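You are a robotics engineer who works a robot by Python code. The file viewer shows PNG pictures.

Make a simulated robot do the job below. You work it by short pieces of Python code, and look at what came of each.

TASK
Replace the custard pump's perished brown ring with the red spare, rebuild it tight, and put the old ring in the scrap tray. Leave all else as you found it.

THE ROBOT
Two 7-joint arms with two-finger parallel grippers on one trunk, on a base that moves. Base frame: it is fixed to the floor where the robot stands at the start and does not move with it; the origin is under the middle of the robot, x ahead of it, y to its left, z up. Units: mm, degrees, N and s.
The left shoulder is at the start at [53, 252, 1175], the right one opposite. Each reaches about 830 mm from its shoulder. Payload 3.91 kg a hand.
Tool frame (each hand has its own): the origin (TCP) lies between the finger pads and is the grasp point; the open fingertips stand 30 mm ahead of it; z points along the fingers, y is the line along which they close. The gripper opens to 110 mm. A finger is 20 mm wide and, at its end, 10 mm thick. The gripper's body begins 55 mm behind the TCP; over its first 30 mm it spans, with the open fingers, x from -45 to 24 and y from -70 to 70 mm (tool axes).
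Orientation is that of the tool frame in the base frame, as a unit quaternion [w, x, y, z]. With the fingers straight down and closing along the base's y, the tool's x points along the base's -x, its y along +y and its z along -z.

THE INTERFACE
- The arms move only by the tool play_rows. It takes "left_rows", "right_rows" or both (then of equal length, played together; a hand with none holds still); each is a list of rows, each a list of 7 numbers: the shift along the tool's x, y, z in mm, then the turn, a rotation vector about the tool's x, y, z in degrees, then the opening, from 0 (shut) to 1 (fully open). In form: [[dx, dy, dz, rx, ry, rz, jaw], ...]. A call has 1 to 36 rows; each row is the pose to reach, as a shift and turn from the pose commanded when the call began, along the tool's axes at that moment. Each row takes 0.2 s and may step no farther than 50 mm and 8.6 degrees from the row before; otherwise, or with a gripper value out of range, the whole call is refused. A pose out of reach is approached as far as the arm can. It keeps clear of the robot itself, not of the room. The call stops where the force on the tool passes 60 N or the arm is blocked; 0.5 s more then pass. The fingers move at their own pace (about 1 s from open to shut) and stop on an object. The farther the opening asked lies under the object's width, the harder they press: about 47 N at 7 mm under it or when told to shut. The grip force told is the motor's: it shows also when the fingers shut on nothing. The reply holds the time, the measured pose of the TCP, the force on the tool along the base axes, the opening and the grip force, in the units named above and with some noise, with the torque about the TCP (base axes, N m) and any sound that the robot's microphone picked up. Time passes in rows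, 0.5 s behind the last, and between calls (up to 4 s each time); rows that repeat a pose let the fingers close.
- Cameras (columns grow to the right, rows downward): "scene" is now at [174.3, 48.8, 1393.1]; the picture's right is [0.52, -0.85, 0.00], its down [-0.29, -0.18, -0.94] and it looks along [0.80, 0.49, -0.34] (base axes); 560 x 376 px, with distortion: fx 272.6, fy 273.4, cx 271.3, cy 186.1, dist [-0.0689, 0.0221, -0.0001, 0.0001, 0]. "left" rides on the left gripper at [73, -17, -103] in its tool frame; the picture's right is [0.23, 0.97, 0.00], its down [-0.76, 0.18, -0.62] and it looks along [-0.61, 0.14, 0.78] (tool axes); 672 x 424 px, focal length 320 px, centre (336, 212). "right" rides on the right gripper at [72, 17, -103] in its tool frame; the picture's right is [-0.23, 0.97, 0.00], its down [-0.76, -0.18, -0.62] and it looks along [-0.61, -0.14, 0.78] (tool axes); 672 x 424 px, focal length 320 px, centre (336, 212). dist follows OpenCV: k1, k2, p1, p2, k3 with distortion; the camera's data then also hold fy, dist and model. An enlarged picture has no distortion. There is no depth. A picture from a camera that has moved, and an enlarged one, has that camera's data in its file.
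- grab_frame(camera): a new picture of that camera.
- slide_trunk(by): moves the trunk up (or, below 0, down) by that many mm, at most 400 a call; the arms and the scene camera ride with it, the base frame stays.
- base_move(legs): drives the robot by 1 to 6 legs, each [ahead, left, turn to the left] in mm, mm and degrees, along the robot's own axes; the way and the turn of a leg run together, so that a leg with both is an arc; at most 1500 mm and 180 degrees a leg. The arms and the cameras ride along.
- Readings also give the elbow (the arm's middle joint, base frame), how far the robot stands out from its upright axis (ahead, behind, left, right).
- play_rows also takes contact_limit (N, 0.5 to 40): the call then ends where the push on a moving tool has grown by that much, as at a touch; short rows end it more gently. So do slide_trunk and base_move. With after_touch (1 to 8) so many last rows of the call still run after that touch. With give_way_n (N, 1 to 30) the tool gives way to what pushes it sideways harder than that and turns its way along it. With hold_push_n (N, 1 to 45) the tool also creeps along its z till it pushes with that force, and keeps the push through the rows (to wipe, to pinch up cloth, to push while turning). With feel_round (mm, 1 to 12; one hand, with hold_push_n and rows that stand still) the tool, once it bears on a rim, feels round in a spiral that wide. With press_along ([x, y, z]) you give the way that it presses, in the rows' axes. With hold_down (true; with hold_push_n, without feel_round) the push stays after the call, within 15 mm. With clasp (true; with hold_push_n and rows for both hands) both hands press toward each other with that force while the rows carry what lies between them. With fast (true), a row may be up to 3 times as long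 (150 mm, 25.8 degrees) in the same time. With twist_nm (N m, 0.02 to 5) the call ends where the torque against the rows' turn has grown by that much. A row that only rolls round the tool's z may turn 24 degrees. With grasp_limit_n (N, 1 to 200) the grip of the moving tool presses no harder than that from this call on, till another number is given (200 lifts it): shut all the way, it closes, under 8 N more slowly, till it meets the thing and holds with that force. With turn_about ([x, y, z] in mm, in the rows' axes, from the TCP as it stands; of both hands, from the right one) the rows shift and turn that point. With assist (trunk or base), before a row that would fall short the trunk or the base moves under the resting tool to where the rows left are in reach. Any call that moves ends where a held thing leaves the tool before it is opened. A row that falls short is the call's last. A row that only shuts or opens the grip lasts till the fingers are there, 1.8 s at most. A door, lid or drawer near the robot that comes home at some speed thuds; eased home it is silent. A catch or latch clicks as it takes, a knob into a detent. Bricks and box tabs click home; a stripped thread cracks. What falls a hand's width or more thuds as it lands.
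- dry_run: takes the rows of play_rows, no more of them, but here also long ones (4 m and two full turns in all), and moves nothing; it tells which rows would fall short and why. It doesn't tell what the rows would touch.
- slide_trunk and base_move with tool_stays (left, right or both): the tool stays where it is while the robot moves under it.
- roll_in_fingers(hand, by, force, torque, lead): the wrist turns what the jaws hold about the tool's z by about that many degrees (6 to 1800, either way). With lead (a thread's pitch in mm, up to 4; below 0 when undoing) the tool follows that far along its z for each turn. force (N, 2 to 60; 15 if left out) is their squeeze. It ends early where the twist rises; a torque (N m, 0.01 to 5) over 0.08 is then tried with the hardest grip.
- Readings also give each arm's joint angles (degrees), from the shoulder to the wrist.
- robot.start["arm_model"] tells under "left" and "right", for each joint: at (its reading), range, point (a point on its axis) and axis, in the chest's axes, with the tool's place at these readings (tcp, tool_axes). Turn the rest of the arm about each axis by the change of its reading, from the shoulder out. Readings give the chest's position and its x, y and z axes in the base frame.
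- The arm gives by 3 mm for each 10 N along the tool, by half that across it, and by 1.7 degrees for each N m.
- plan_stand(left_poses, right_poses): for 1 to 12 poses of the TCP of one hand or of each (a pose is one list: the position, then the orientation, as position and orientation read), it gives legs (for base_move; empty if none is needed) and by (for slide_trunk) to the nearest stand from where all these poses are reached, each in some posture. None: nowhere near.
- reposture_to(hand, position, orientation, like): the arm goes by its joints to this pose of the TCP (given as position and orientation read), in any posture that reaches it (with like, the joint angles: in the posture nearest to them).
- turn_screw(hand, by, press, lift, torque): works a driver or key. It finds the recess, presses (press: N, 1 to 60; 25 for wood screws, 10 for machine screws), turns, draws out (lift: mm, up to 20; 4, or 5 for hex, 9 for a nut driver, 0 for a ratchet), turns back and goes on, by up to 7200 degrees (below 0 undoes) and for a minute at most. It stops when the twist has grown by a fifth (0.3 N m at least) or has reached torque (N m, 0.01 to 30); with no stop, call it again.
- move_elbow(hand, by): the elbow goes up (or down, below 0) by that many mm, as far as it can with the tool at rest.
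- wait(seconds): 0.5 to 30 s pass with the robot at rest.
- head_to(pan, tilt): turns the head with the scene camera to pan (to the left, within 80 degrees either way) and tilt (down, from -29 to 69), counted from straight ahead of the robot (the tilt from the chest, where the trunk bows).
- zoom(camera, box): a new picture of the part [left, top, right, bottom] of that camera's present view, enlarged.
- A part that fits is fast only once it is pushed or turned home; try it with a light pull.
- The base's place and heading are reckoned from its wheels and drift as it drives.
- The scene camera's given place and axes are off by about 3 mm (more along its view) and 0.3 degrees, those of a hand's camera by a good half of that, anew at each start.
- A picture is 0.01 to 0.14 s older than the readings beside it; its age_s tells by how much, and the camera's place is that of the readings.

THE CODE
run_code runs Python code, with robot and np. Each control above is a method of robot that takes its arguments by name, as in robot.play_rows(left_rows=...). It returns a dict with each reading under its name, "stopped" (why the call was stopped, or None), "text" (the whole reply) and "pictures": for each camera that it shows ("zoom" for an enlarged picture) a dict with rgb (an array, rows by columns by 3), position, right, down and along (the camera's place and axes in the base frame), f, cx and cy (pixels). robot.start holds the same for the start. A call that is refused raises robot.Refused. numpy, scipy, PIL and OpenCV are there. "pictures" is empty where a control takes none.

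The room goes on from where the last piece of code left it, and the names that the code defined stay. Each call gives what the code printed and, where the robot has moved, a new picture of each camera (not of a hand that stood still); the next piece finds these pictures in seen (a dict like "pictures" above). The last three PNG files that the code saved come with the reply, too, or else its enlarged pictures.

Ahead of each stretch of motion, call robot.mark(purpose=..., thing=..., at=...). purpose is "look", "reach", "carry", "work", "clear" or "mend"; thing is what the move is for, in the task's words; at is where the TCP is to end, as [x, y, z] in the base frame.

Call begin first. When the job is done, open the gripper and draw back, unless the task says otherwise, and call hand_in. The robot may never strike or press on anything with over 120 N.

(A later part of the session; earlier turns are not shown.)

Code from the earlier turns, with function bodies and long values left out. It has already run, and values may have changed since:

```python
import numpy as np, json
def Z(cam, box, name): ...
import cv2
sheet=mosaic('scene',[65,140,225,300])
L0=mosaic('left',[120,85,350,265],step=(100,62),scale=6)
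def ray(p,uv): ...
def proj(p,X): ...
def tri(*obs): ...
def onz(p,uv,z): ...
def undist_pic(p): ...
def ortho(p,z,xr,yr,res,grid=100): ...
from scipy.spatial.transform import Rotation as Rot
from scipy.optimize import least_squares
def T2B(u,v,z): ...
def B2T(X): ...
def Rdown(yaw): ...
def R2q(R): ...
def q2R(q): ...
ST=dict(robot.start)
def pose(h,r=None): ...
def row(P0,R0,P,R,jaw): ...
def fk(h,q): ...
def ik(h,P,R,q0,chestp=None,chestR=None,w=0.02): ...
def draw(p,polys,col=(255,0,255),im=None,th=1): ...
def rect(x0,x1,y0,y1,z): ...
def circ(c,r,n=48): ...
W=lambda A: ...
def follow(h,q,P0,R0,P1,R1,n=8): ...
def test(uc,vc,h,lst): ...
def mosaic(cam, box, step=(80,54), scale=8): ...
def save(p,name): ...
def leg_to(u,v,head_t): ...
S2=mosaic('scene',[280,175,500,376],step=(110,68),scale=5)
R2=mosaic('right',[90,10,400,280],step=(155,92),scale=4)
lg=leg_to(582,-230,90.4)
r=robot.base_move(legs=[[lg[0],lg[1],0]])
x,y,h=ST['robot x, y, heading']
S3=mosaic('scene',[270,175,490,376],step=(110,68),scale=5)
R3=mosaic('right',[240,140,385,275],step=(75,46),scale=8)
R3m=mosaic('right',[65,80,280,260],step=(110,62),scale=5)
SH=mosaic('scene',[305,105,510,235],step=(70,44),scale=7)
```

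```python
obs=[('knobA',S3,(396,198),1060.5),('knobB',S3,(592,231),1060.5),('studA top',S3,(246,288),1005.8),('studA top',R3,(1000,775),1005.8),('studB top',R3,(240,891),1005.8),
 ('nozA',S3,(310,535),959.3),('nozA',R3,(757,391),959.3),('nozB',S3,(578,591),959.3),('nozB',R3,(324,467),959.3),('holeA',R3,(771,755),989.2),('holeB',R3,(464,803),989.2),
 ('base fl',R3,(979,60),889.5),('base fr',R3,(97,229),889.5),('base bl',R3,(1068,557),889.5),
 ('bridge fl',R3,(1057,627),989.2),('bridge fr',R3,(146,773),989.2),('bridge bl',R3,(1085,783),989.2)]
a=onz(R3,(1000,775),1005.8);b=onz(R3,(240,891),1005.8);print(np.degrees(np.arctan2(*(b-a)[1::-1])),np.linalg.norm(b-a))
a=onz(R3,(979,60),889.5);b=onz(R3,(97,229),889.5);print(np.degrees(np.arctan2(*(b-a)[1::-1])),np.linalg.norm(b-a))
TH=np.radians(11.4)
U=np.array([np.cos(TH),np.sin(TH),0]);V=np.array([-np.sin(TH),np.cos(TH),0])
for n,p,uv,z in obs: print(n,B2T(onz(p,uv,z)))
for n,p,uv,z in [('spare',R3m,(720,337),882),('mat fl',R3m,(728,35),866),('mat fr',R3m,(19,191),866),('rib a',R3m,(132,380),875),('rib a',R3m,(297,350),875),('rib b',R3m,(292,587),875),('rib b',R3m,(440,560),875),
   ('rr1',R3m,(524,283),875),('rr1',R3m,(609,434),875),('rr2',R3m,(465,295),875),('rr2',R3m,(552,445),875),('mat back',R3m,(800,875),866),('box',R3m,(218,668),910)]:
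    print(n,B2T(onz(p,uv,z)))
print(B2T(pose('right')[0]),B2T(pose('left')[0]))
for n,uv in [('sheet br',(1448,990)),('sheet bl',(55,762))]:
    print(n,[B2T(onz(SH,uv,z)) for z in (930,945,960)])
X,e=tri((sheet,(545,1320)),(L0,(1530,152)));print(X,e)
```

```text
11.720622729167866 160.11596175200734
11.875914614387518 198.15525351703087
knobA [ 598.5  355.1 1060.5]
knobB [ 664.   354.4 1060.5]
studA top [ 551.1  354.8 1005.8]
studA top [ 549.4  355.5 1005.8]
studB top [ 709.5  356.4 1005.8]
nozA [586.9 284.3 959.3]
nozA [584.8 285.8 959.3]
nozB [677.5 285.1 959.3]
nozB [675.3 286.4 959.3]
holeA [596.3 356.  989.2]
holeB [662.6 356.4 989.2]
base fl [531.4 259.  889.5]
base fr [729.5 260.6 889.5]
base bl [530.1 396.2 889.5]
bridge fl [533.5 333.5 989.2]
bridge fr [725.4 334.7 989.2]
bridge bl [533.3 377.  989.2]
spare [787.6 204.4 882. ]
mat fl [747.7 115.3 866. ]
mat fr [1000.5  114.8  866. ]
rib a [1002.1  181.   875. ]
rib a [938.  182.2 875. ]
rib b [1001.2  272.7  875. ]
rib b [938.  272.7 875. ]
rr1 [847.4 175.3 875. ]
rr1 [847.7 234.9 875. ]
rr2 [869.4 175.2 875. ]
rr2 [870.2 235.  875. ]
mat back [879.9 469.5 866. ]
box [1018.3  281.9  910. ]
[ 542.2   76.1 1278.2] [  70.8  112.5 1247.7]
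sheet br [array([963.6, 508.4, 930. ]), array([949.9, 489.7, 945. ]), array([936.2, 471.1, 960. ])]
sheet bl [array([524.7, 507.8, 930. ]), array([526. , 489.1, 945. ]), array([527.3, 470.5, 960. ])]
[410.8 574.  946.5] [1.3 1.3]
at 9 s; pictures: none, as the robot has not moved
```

```python
from scipy.interpolate import CubicSpline, PchipInterpolator
TH=np.radians(11.8);YAW=11.8
U=np.array([np.cos(TH),np.sin(TH),0]);V=np.array([-np.sin(TH),np.cos(TH),0])
for n,p,uv,z in obs: print(n,B2T(onz(p,uv,z)))
print('spare',B2T(onz(R3m,(720,337),882)),'ribs',B2T(onz(R3m,(297,350),875)),B2T(onz(R3m,(440,560),875)))
CMD={h:pose(h) for h in ('left','right')}
JAW={'left':1.0,'right':1.0}
LOG=[]
def RT(yaw=0): return Rdown(YAW+yaw)
def tpose(h):
    P,R=pose(h);d=-R[:,0]
    yaw=np.degrees(np.arctan2(d@V,d@U))
    return B2T(P),yaw,np.degrees([R[:,2]@U,R[:,2]@V])
def show(r,h='right'):
    P,yaw,lean=tpose(h)
    print(f"t={r['time_s']} {h} uvz={np.round(P,2).tolist()} yaw={yaw:.2f} lean={np.round(lean,2).tolist()} F={B2T(r[h+'_contact_force'])} T={np.round(B2T(r[h+'_torque']),3).tolist()} w={r[h+'_grip_width']} gf={r[h+'_grasp_force']} q={r[h+'_joint angles']} stopped={r['stopped']}")
    for k in r:
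        if k not in robot.start: print('   ',k,':',r[k])
def upd(r):
    ST.update(r);LOG.append({k:v for k,v in r.items() if k!='pictures'});return r
def path(h,wps,R1=None,jaw=None,speed=200,rspeed=38,jspan=(0,1),rspan=(0,1),n=None,rad=35):
    """poses along a rounded polyline (table coordinates), eased at both ends"""
    P0,R0=CMD[h];R1=R0 if R1 is None else R1
    pts=[P0]+[T2B(*w) for w in wps]
    dense=[pts[0]]
    for i in range(1,len(pts)-1):
        a,b,c=pts[i-1],pts[i],pts[i+1]
        la,lc=np.linalg.norm(a-b),np.linalg.norm(c-b)
        ra=min(rad,la*(0.5 if i>1 else 0.8));rc=min(rad,lc*(0.5 if i<len(pts)-2 else 0.8))
        s=b+(a-b)/la*ra;e=b+(c-b)/lc*rc
        for t in np.linspace(0,1,15): dense.append((1-t)**2*s+2*t*(1-t)*b+t*t*e)
    dense.append(pts[-1]);dense=np.array(dense)
    L=np.r_[0,np.cumsum(np.linalg.norm(np.diff(dense,axis=0),axis=1))]
    rv=Rot.from_matrix(R0.T@R1).as_rotvec();ang=np.degrees(np.linalg.norm(rv))
    def ease(t,a=0.3):
        t=np.clip(t,0,1);v=1/(1-a)
        return np.where(t<a,v*t*t/(2*a),np.where(t>1-a,1-v*(1-t)**2/(2*a),v*(t-a/2)))
    if n is None: n=int(max(2,np.ceil(L[-1]/0.7/speed/0.2),np.ceil(ang/0.8/(rspan[1]-rspan[0])/rspeed/0.2)))
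    j0=JAW[h];j1=j0 if jaw is None else jaw
    out=[]
    for k in range(1,n+1):
        t=k/n;s=float(ease(t))*L[-1]
        P=np.array([np.interp(s,L,dense[:,i]) for i in range(3)])
        R=R0@Rot.from_rotvec(rv*float(ease((t-rspan[0])/(rspan[1]-rspan[0]),0.2))).as_matrix()
        out.append((P,R,j0+(j1-j0)*float(np.clip((t-jspan[0])/(jspan[1]-jspan[0]),0,1))))
    return out
def rows_of(h,ps):
    P0,R0=CMD[h];return [[float(x) for x in row(P0,R0,P,R,j)] for P,R,j in ps]
def dry(h,ps): return robot.dry_run(**{h+'_rows':rows_of(h,ps)})['text']
def play(h,ps,quiet=False,**kw):
    r=upd(robot.play_rows(**{h+'_rows':rows_of(h,ps)},**kw))
    if r['stopped'] or any(k in kw for k in('hold_push_n','give_way_n')) or any('short' in k for k in r):
        CMD[h]=pose(h)
    else: CMD[h]=(ps[-1][0],ps[-1][1])
    JAW[h]=ps[-1][2]
    if not quiet: show(r,h)
    return r
def hold(h,jaw=None,n=1): return [(CMD[h][0],CMD[h][1],JAW[h] if jaw is None else jaw)]*n
def mark(purpose,thing,at): robot.mark(purpose=purpose,thing=thing,at=[float(x) for x in T2B(*at)])
ps=path('right',[(599,351.5,1200),(599,351.5,1115)],RT(0),jaw=50/110,rad=80)
print(len(ps),dry('right',ps))
```

```text
knobA [ 600.9  350.9 1060.5]
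knobB [ 666.4  349.8 1060.5]
studA top [ 553.6  351.  1005.8]
studA top [ 551.8  351.7 1005.8]
studB top [ 711.9  351.5 1005.8]
nozA [588.9 280.2 959.3]
nozA [586.8 281.7 959.3]
nozB [679.5 280.3 959.3]
nozB [677.3 281.7 959.3]
holeA [598.8 351.8 989.2]
holeB [665.1 351.8 989.2]
base fl [533.2 255.3 889.5]
base fr [731.3 255.5 889.5]
base bl [532.9 392.5 889.5]
bridge fl [535.8 329.8 989.2]
bridge fr [727.8 329.6 989.2]
bridge bl [535.9 373.3 989.2]
spare [789.  198.9 882. ] ribs [939.2 175.7 875. ] [939.8 266.2 875. ]
16 every row is in reach
at 9 s; pictures: scene
```

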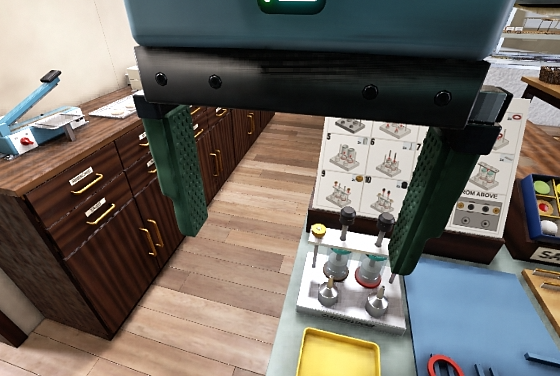

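```python
mark('reach','black knob of the left piston',(599,351.5,1066))
r=play('right',ps)
r=upd(robot.head_to(pan=-14,tilt=46));show(r);print(r['head pan, tilt'],r['chest position'])
S4=mosaic('scene',[160,60,300,260],step=(72,52),scale=6)
R4=mosaic('right',[270,60,470,260],step=(100,68),scale=6)
save(S4,'s4.png');save(R4,'r4.png')
```

```text
t=13.1 right uvz=[599.84, 350.95, 1114.3] yaw=0.13 lean=[0.1, -0.13] F=[0.8 0.6 0. ] T=[0.018, -0.014, 0.02] w=50.0 gf=0.0 q=[131.2, 5.8, -99.6, 60.8, -70.0, 92.7, -35.1] stopped=None
    right joints allow a turn about the tool's z of : [220.0, -140.0]
t=14.4 right uvz=[599.86, 351.05, 1114.6] yaw=0.25 lean=[-0.01, -0.11] F=[-0.1  0.  -0.1] T=[-0.033, -0.013, -0.03] w=50.0 gf=0.0 q=[131.3, 5.8, -99.6, 60.8, -70.0, 92.7, -35.1] stopped=None
[-14.0, 46.0] [613.0, -65.0, 1185.1]
at 14 s; pictures: scene, right, s4.png, r4.png
```

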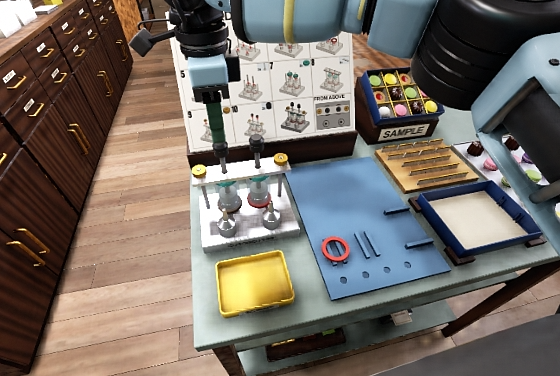

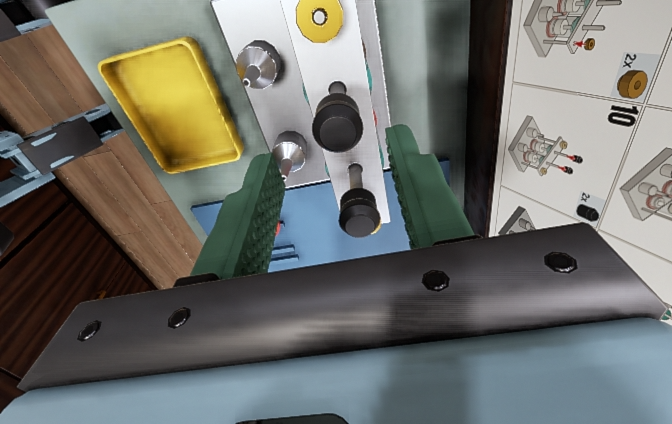

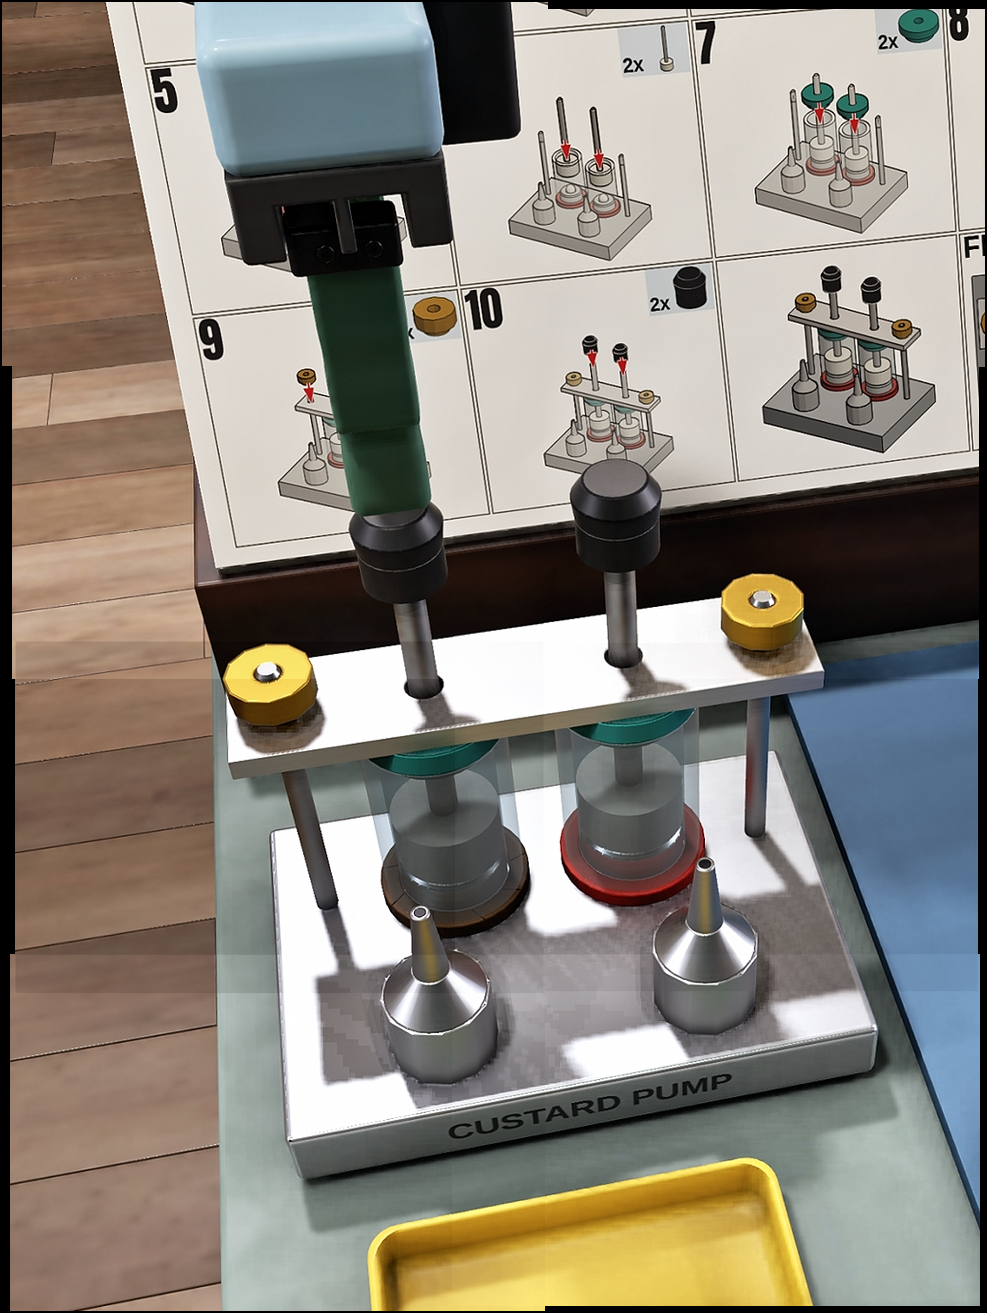

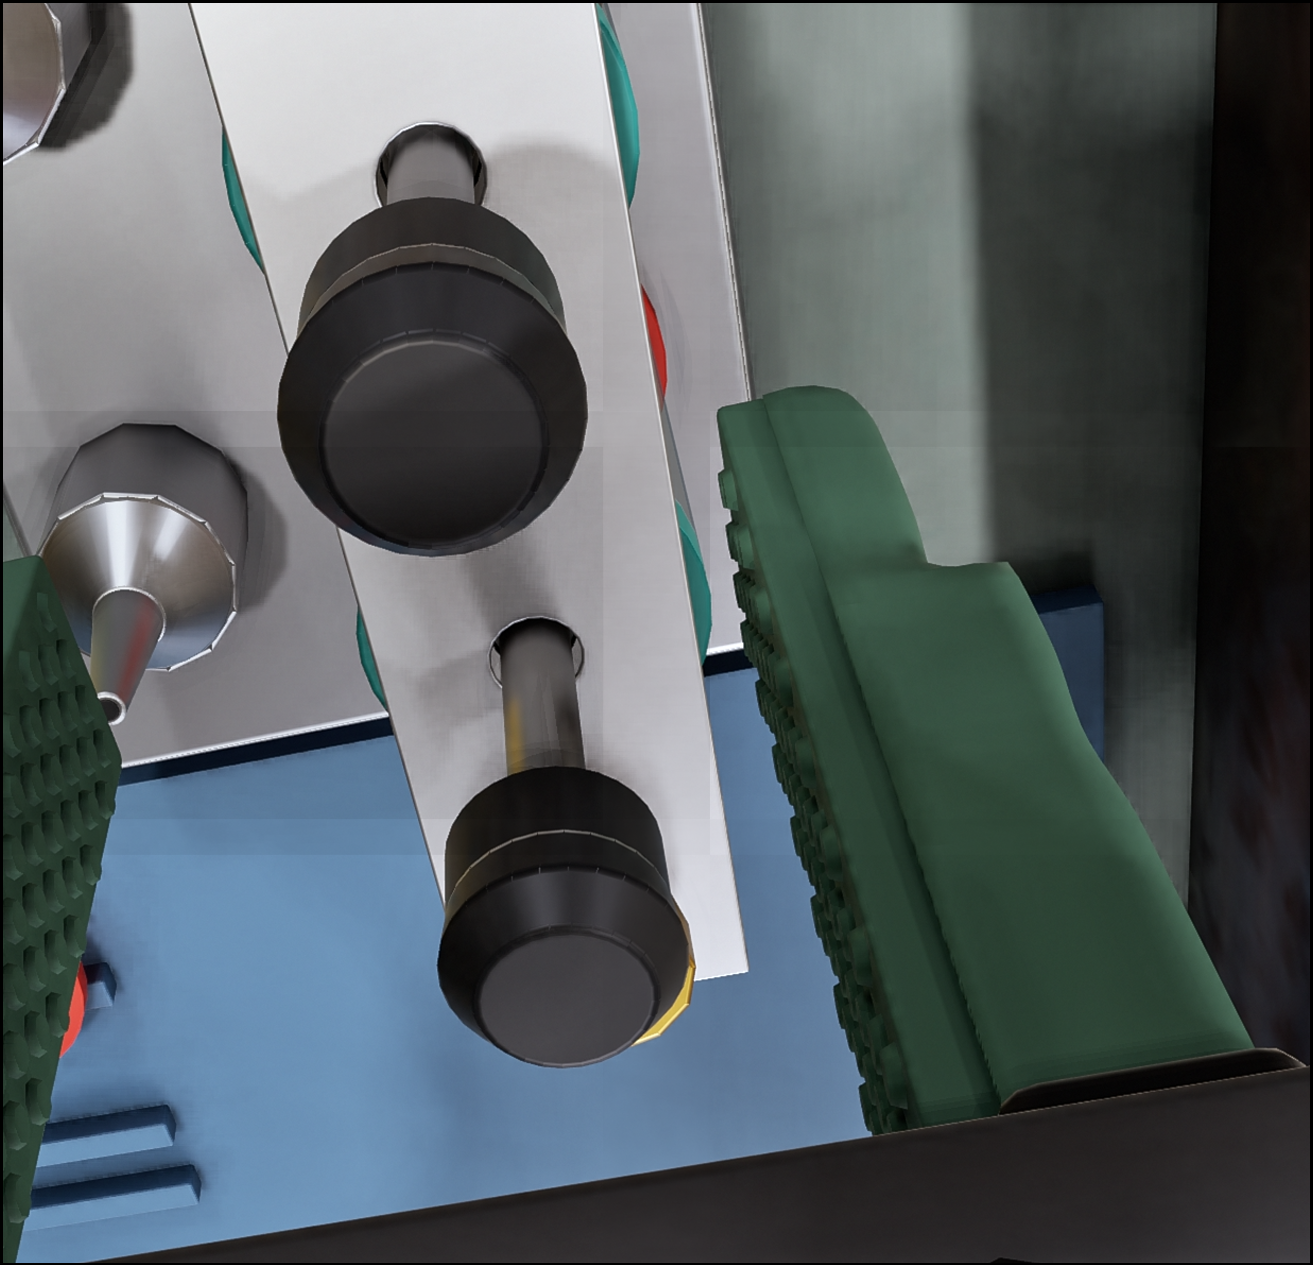

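```python
R4b=mosaic('right',[205,0,400,190],step=(100,64),scale=6)
save(R4b,'r4b.png')
S4b=mosaic('scene',[185,130,300,255],step=(58,42),scale=10)
save(S4b,'s4b.png')
for p in (R4,R4b): 
    P,R=pose('right');print(R.T@(p['position']-P), np.round(R.T@p['along'],4).tolist())
```

```text
[  73.9   16.5 -103.8] [-0.6068, -0.1426, 0.782]
[  73.9   16.5 -103.8] [-0.6068, -0.1426, 0.782]
at 14 s; pictures: r4b.png, s4b.png
```

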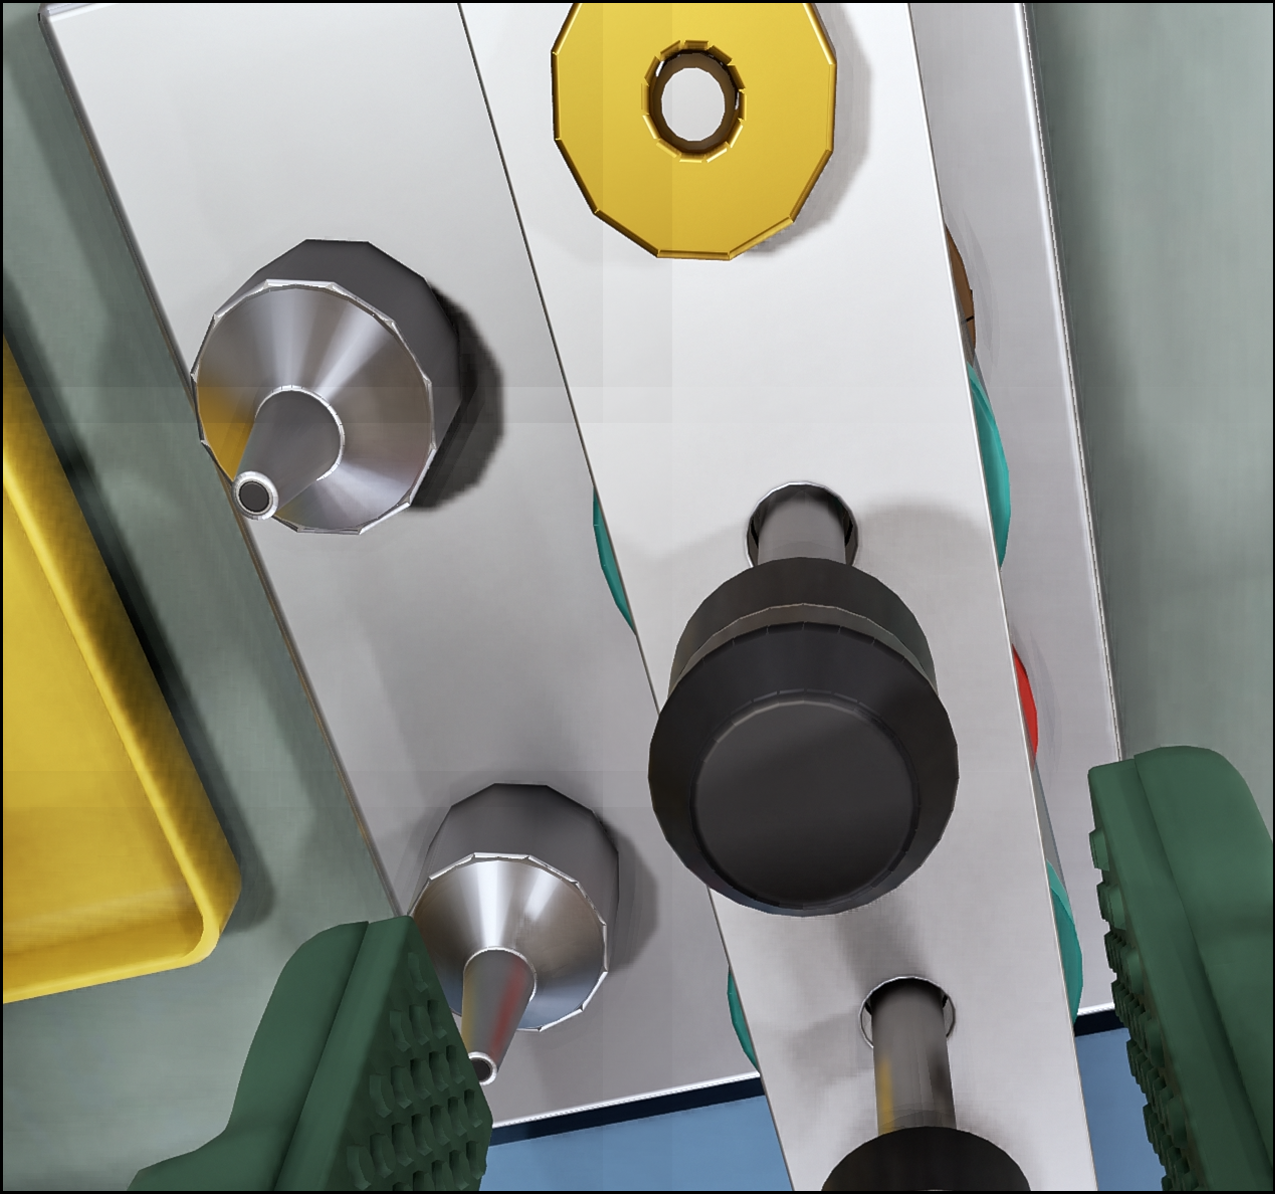

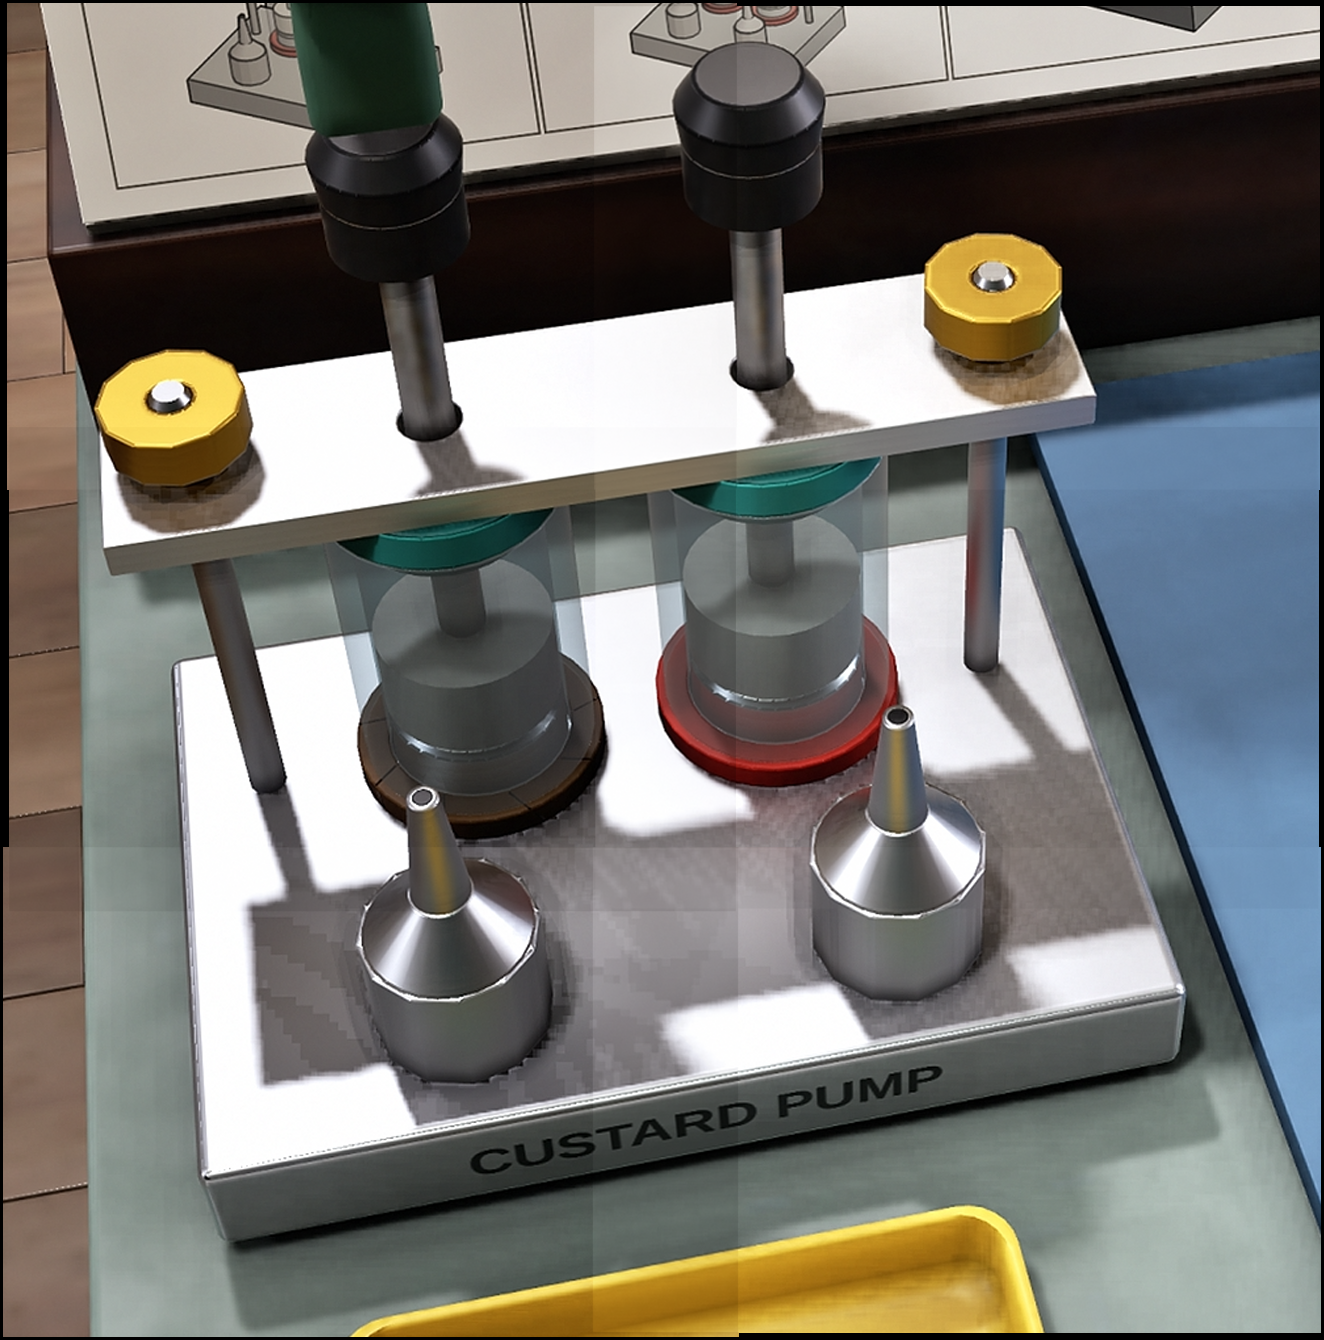

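```python
def to_tool(p,uv,zt,h='right',PR=None):
    P,R=PR or pose(h);o,d=ray(p,uv);o=R.T@(o-P);d=R.T@d
    return o+d*(zt-o[2])/d[2]
print(to_tool(R4b,(410,916),30),to_tool(R4b,(1089,768),30),to_tool(R4b,(492,1120),30))
OBS={
'studA':[('r',R3,(1000,775)),('r',R4b,(693,104)),('s',S3,(246,288)),('s',S4b,(169,391))],
'studB':[('r',R3,(240,891)),('s',S4b,(993,273))],
'nozA':[('r',R3,(757,391)),('r',R4b,(254,495)),('s',S3,(310,535)),('s',S4b,(422,797))],
'nozB':[('r',R3,(324,467)),('r',R4b,(479,1068)),('s',S3,(578,591)),('s',S4b,(898,715))],
'holeA':[('r',R3,(771,755)),('r',R4b,(802,540)),('s',S4b,(429,418))],
'holeB':[('r',R3,(464,803)),('r',R4b,(908,1018)),('s',S4b,(761,371))],
'knobA':[('r',R4b,(805,804)),('s',S3,(396,198))],
'knobB':[('r',R4,(565,1000)),('s',S3,(592,231)),('s',S4b,(749,71))],
'brFL':[('r',R3,(1057,627)),('s',S4b,(104,548))],
'brFR':[('r',R3,(146,773)),('s',S4b,(1096,395))],
'brBR':[('r',R4,(748,972))],
'baseFL':[('r',R3,(979,60)),('r',R4b,(43,12)),('s',S4b,(205,1175))],
}
def corr(p,x):
    B=np.array([p['right'],p['down'],p['along']]).T
    u_,_,vt=np.linalg.svd(B);B=u_@vt
    B2=B@Rot.from_rotvec(np.radians(x[3:6])).as_matrix()
    q=dict(p);q['position']=p['position']+B@x[:3];q['right'],q['down'],q['along']=B2.T
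    return q
def bundle(OBS,extra=None,verbose=True):
    names=[k for k in OBS if len(OBS[k])>1]
    X0=np.array([tri(*[(p,uv) for c,p,uv in OBS[k]])[0] for k in names])
    def f(x):
        c={'r':x[:6],'s':x[6:12],'l':x[12:18]};X=x[18:].reshape(-1,3);res=[]
        for k,Xk in zip(names,X):
            for cam,p,uv in OBS[k]:
                q=corr(p,c[cam]);d=np.linalg.norm(Xk-q['position'])
                res+=list((proj(q,Xk)-uv)/p['f']*d/(0.15+0.0006*d))
        res+=list(x[:3]/1.7)+list(x[3:6]/0.17)+list(x[6:9]/3)+list(x[9:12]/0.3)+list(x[12:15]/1.7)+list(x[15:18]/0.17)
        if extra: res+=extra(c,dict(zip(names,X)))
        return np.array(res)
    s=least_squares(f,np.r_[np.zeros(18),X0.ravel()])
    cov=np.linalg.inv(s.jac.T@s.jac);sd=np.sqrt(np.diag(cov))
    if verbose:
        print('rms',np.sqrt(np.mean(s.fun**2)),'r',np.round(s.x[:6],2).tolist(),'s',np.round(s.x[6:12],2).tolist(),'l',np.round(s.x[12:18],2).tolist())
        for i,k in enumerate(names): print(k,B2T(s.x[18+3*i:21+3*i]),sd[18+3*i:21+3*i])
    return {'r':s.x[:6],'s':s.x[6:12],'l':s.x[12:18]},dict(zip(names,s.x[18:].reshape(-1,3)))
PR4=pose('right')
def extra(c,X):
    q=corr(R4b,c['r']);a=to_tool(q,(410,916),29.5,PR=PR4);b=to_tool(q,(1089,768),29.5,PR=PR4);d=to_tool(q,(492,1120),29.5,PR=PR4)
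    return [(a[1]+b[1])/2/0.3,(a[0]+d[0])/2/0.7,(X['studA'][2]-X['studB'][2])/0.2,(X['nozA'][2]-X['nozB'][2])/0.2,(X['holeA'][2]-X['holeB'][2])/0.2]
CAL,PTS=bundle(OBS)
CAL,PTS=bundle(OBS,extra)
```

```text
[ 11.2 -28.9  30. ] [11.3 24.1 30. ] [ -8.3 -28.8  30. ]
rms 0.4644476519830487 r [0.13, 0.79, 1.4, -0.1, 0.05, -0.16] s [-0.95, 0.06, 4.14, 0.14, -0.11, -0.42] l [-0.0, -0.0, 0.0, -0.0, -0.0, -0.0]
studA [ 551.4  351.3 1008.4] [0.6 0.8 1.8]
studB [ 710.   351.  1009.1] [0.8 3.2 3.4]
nozA [586.4 281.7 962.5] [0.5 0.6 1.8]
nozB [675.9 282.  962.8] [0.5 0.5 1.8]
holeA [598.  351.4 992.3] [0.6 0.7 1.9]
holeB [663.6 351.5 992.1] [0.5 0.7 1.9]
knobA [ 598.   351.6 1062.6] [0.6 0.8 1.8]
knobB [ 663.2  351.5 1063. ] [0.6 0.7 1.7]
brFL [535.5 330.8 990.3] [1.  2.7 3.3]
brFR [725.8 329.4 992.9] [0.9 3.  3.5]
baseFL [533.4 255.4 893.5] [0.5 0.6 2. ]
rms 0.5628339438195991 r [2.83, -0.26, 1.2, -0.25, -0.22, -0.14] s [-0.79, -0.1, 4.17, 0.15, -0.1, -0.4] l [-0.0, 0.0, -0.0, -0.0, 0.0, -0.0]
studA [ 551.5  353.1 1007.1] [0.5 0.4 1.2]
studB [ 711.1  353.5 1007.1] [0.6 0.8 1.3]
nozA [586.5 282.8 961.5] [0.4 0.3 1.2]
nozB [676.4 283.1 961.6] [0.4 0.3 1.2]
holeA [598.3 353.  991.1] [0.5 0.4 1.3]
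holeB [664.1 352.9 991.1] [0.5 0.4 1.3]
knobA [ 598.3  353.5 1061.4] [0.6 0.4 1.2]
knobB [ 663.8  353.2 1061.9] [0.5 0.4 1.2]
brFL [535.4 332.8 988.6] [0.9 2.6 2.9]
brFR [726.4 330.5 992.1] [0.9 2.9 3.2]
baseFL [533.4 256.5 892.3] [0.4 0.4 1.3]
at 14 s; pictures: none, as the robot has not moved
```

```python
def C(p,c): return corr(p,CAL[c])
def circT(u,v,z,r,n=48): return circ(T2B(u,v,z),r,n)
def overlay(p,c,items,name,crop=None,up=1):
    q=C(p,c);im=np.ascontiguousarray(q['rgb'].copy())
    cols=[(255,0,255),(0,255,0),(0,255,255),(255,255,0),(255,128,0),(255,0,0),(0,100,255)]
    for i,it in enumerate(items):
        poly=circT(*it) if not isinstance(it,np.ndarray) else it
        draw(q,[poly],cols[i%7],im)
    if crop: im=im[crop[1]:crop[3],crop[0]:crop[2]]
    if up!=1: im=cv2.resize(im,None,fx=up,fy=up,interpolation=cv2.INTER_CUBIC)
    save(im,name)
def rad_at(p,c,uv,axis):
    o,d=ray(C(p,c),uv);o=B2T(o);d=B2T(d);a=np.array(axis)-o[:2]
    t=a@d[:2]/(d[:2]@d[:2]);X=o+t*d
    return float(np.linalg.norm(X[:2]-axis)),float(X[2])
def z_at(p,c,uv,axis,r,far=False):
    o,d=ray(C(p,c),uv);o=B2T(o);d=B2T(d);a=o[:2]-np.array(axis)
    A_=d[:2]@d[:2];b=a@d[:2];disc=b*b-A_*(a@a-r*r)
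    t=(-b+(1 if far else -1)*np.sqrt(disc))/A_
    return float((o+t*d)[2])
A=(598.3,353.2);Bx=(664.1,353.2);SA=(551.4,353.2);SB=(711.1,353.2)
print('knob r',rad_at(R4b,'r',(649,770),A),rad_at(R4b,'r',(958,770),A),rad_at(R4b,'r',(673,672),A),rad_at(R4b,'r',(934,672),A))
print('rod r',rad_at(R4b,'r',(758,545),A),rad_at(R4b,'r',(846,545),A),'hole',rad_at(R4b,'r',(747,540),A),rad_at(R4b,'r',(858,540),A))
print('knob bottom',z_at(R4b,'r',(802,557),A,13),z_at(S4b,'s',(755,229),Bx,13),'band',z_at(S4b,'s',(753,178),Bx,13),'cone',z_at(S4b,'s',(751,142),Bx,13.5))
print('nut r',rad_at(S4b,'s',(924,285),SB),rad_at(S4b,'s',(1062,280),SB),'top',z_at(S4b,'s',(990,320),SB,14),'bottom',z_at(S4b,'s',(988,360),SB,14))
print('ring r',rad_at(S4b,'s',(657,683),Bx),rad_at(S4b,'s',(897,670),Bx),'bottom',z_at(S4b,'s',(780,786),Bx,27),'top',z_at(S4b,'s',(780,765),Bx,27))
print('barrel r',rad_at(S4b,'s',(652,560),Bx),rad_at(S4b,'s',(888,560),Bx),'piston',rad_at(S4b,'s',(683,585),Bx),rad_at(S4b,'s',(861,570),Bx),z_at(S4b,'s',(775,635),Bx,18.5),z_at(S4b,'s',(778,697),Bx,18.5))
print('cap bottom',z_at(S4b,'s',(775,517),Bx,24),'cap top',z_at(S4b,'s',(775,488),Bx,24))
print('stud r',rad_at(S4b,'s',(967,550),SB),rad_at(S4b,'s',(1002,550),SB),'foot',z_at(S4b,'s',(982,671),SB,3.7))
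print('bridge',B2T(onz(C(S4b,'s'),(1096,395),991)),rad_at(S4b,'s',(1095,422),(727,331.5)))
```

```text
knob r (13.4836514690235, 1060.0384740399386) (13.86920548309845, 1059.8070640431406) (12.654740314892628, 1037.0355146870243) (12.90593835644015, 1036.6929469426047)
rod r (5.210985182968565, 994.3767083381279) (4.877761383469634, 993.977777782756) hole (6.506489449641829, 993.3172879202259) (6.279061736305408, 992.8660662999869)
knob bottom 1036.3152900436803 1036.840595422063 band 1048.5311263474375 cone 1056.9300802341547
nut r (13.788324800707494, 1004.0066174525889) (13.365631025477324, 1006.4489022658947) top 1007.1520450101079 bottom 996.8423357078265
ring r (26.22858901933532, 901.0505768306623) (27.061080182227343, 901.8624313121738) bottom 894.0549385716765 top 901.1208572299429
barrel r (24.943143861452274, 939.8020630838828) (25.044739588140217, 936.7045024848835) piston (18.844382563246587, 931.0927785443081) (19.280428206649177, 933.3528787847661) 933.1648638499795 913.5800594350592
cap bottom 973.3078057212656 cap top 981.2515265801969
stud r (3.696842083155474, 929.305276196751) (3.8960640462236724, 929.7070204468107) foot 894.2432652168125
bridge [726.8 331.7 991. ] (0.00914036642036655, 983.8816697592368)
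at 14 s; pictures: none, as the robot has not moved
```

```python
def err(h='right'): return B2T(pose(h)[0]-CMD[h][0])
print('measured-commanded',err())
CMD['right']=(pose('right')[0],pose('right')[1])
mark('reach','black knob of the left piston',(*A,1070))
ps=path('right',[(*A,1070)],RT(0),jaw=40/110,speed=90)
ps+=[(ps[-1][0],ps[-1][1],0.0)]
r=play('right',ps,grasp_limit_n=30)
print(err())
```

```text
measured-commanded [ 0.9 -0.5 -0.4]
t=16.6 right uvz=[596.96, 353.29, 1069.4] yaw=-0.32 lean=[-0.1, 0.13] F=[0.1 0.2 0.1] T=[-0.008, 0.012, 0.04] w=26.0 gf=27.5 q=[129.4, 6.2, -103.1, 63.6, -70.5, 87.5, -33.5] stopped=None
    right joints allow a turn about the tool's z of : [220.0, -140.0]
[-1.3  0.1 -0.6]
at 17 s; pictures: scene, right
```

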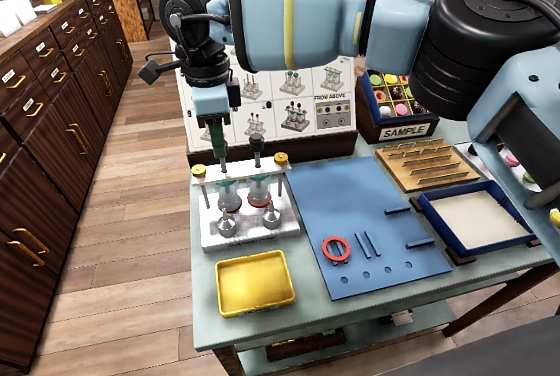

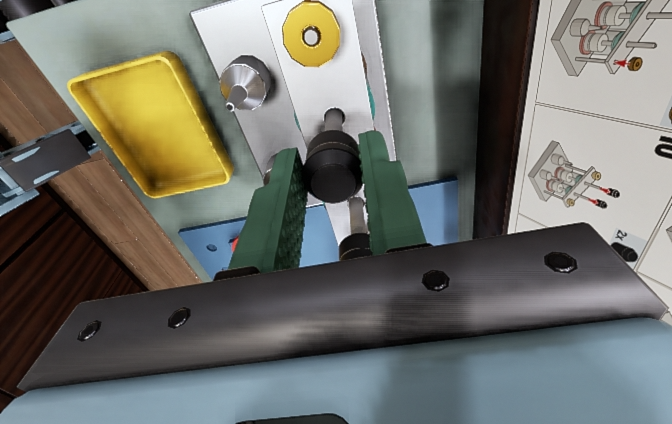

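```python
K1=mosaic('right',[280,90,390,215],step=(110,64),scale=6);PRK1=pose('right')
GR={'knobA':(CMD['right'],pose('right'))}
mark('work','black knob of the left piston',(*A,1090))
ps=path('right',[(*A,1090)],n=6)
r=play('right',ps,contact_limit=15)
S5=mosaic('scene',[185,110,300,235],step=(58,42),scale=8)
save(K1,'k1.png');save(S5,'s5.png')
```

```text
t=18.3 right uvz=[598.52, 353.88, 1091.0] yaw=-0.32 lean=[-0.11, 0.01] F=[ 0.6  0.2 -0.7] T=[-0.037, 0.018, -0.02] w=26.0 gf=28.0 q=[130.9, 5.9, -102.1, 62.0, -69.6, 89.7, -34.4] stopped=None
    right joints allow a turn about the tool's z of : [220.0, -140.0]
at 18 s; pictures: scene, right, k1.png, s5.png
```

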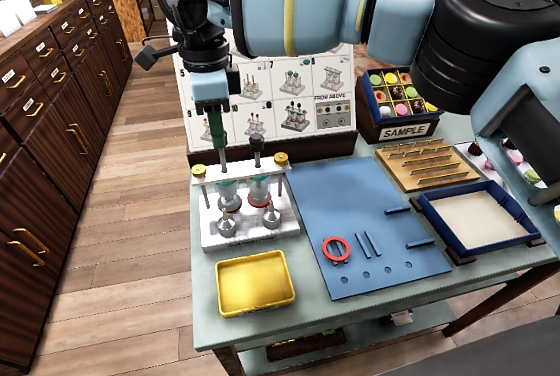

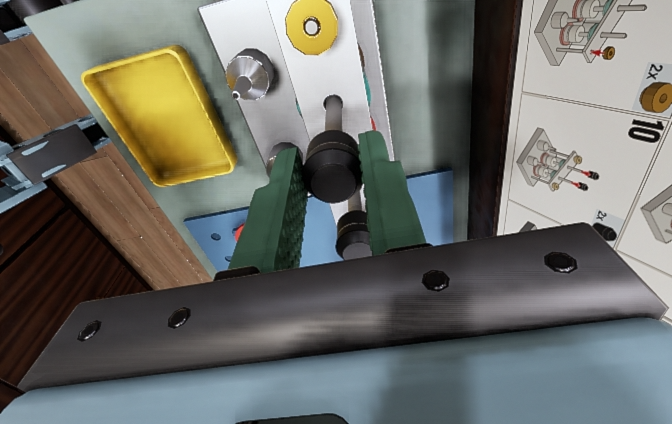

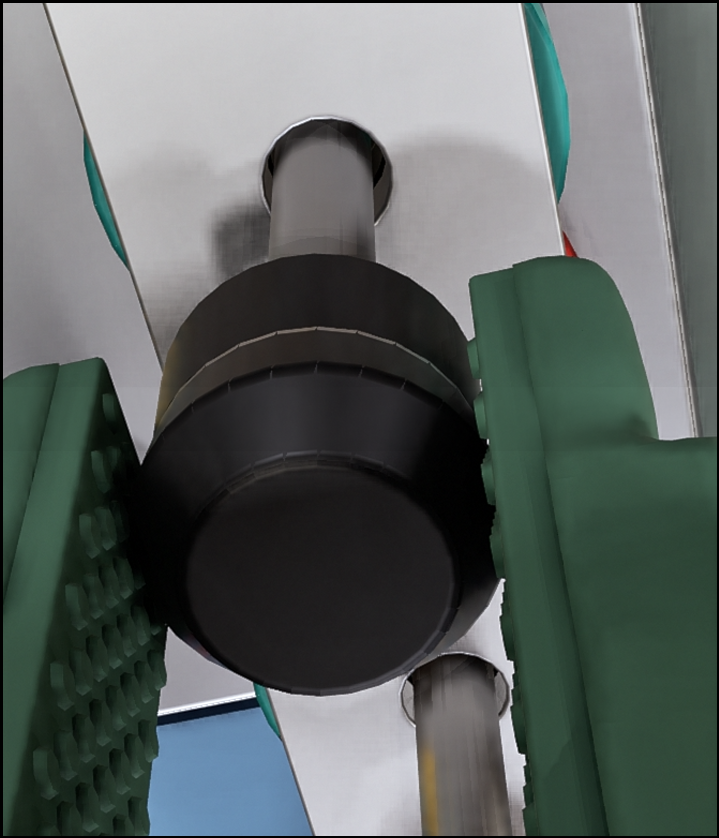

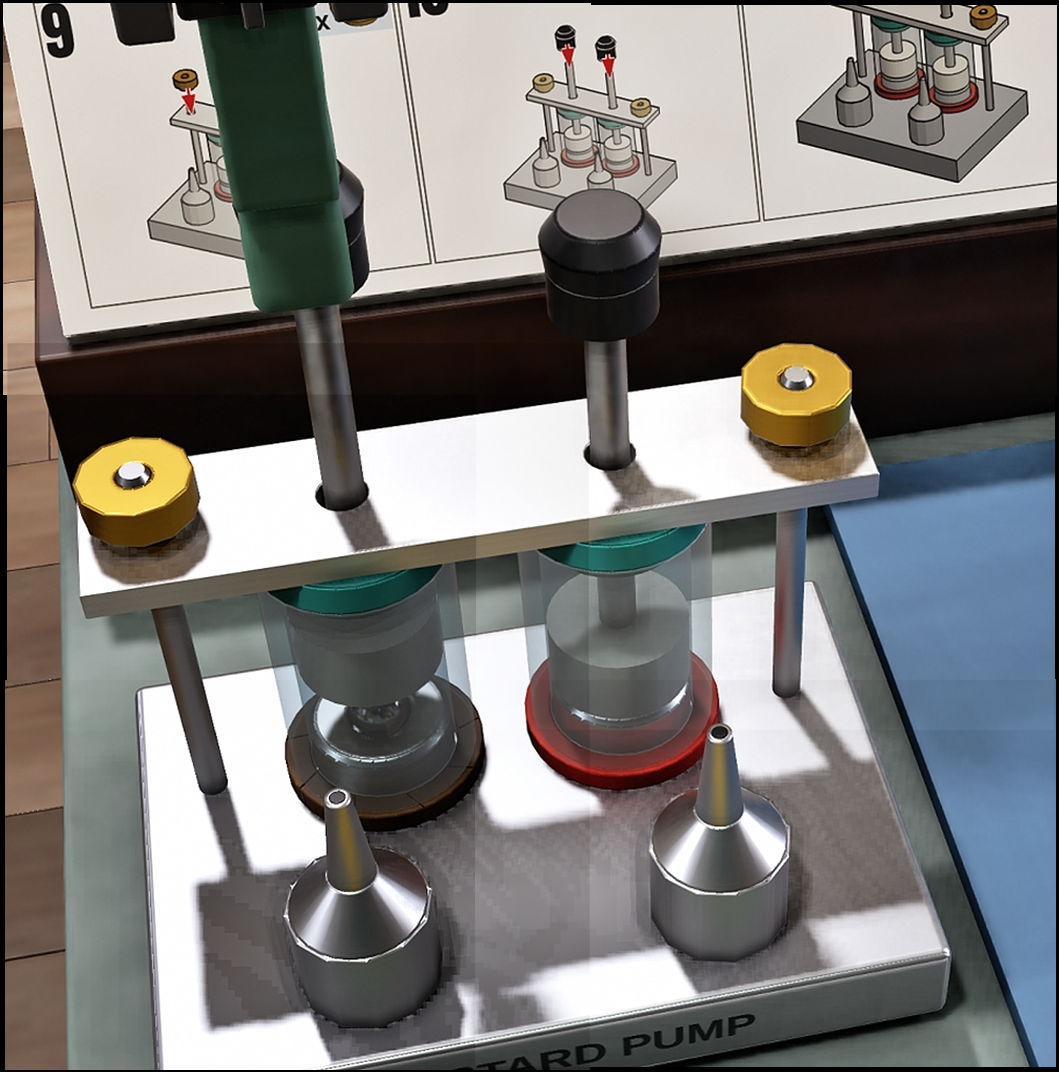

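```python
mark('work','black knob of the left piston',(*A,1125))
ps=path('right',[(*A,1125)],n=9)
r=play('right',ps,contact_limit=16)
S5=mosaic('scene',[185,100,300,225],step=(58,42),scale=8)
save(S5,'s5.png')
```

```text
t=20.6 right uvz=[597.59, 353.87, 1124.2] yaw=-0.32 lean=[-0.1, 0.13] F=[-0.4  0.4 -0.3] T=[0.027, -0.016, 0.0] w=26.0 gf=27.0 q=[133.3, 4.9, -100.5, 59.2, -68.4, 93.1, -35.6] stopped=None
    right joints allow a turn about the tool's z of : [220.0, -130.0]
    heard : pop
at 21 s; pictures: scene, right, s5.png
```

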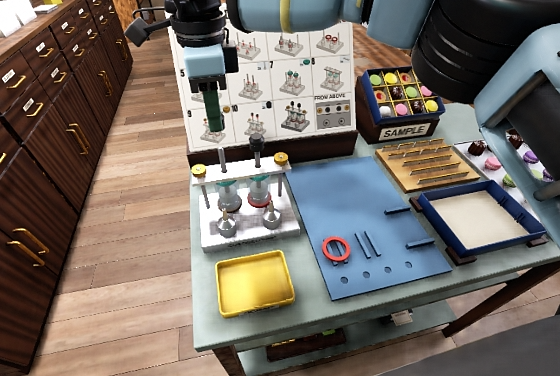

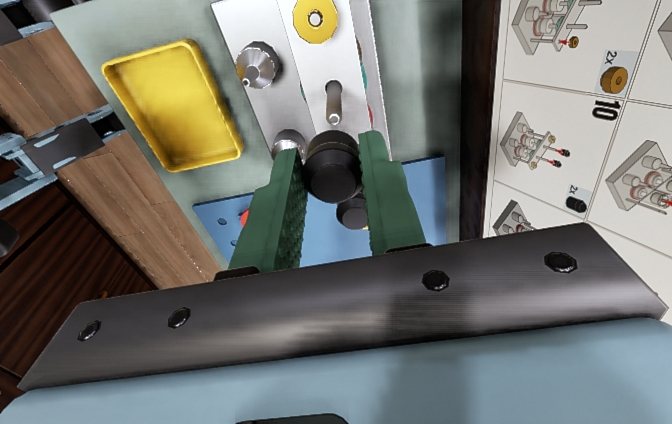

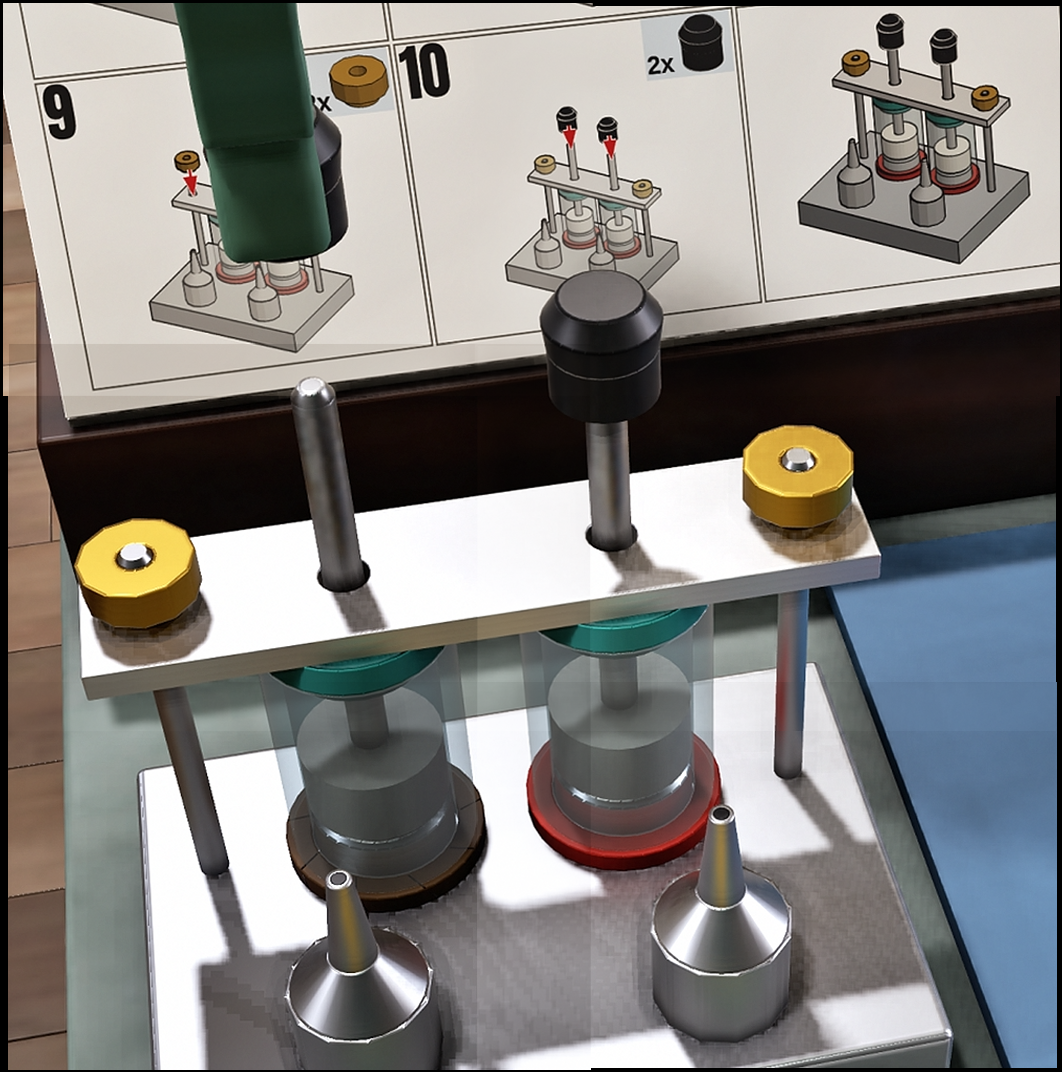

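```python
K2=mosaic('right',[280,90,390,215],step=(110,64),scale=6)
SM=mosaic('scene',[285,150,455,305],step=(86,54),scale=6)
save(np.hstack([K1['rgb'],K2['rgb']]),'k2.png');save(SM,'sm.png')
```

```text
at 21 s; pictures: k2.png, sm.png
```

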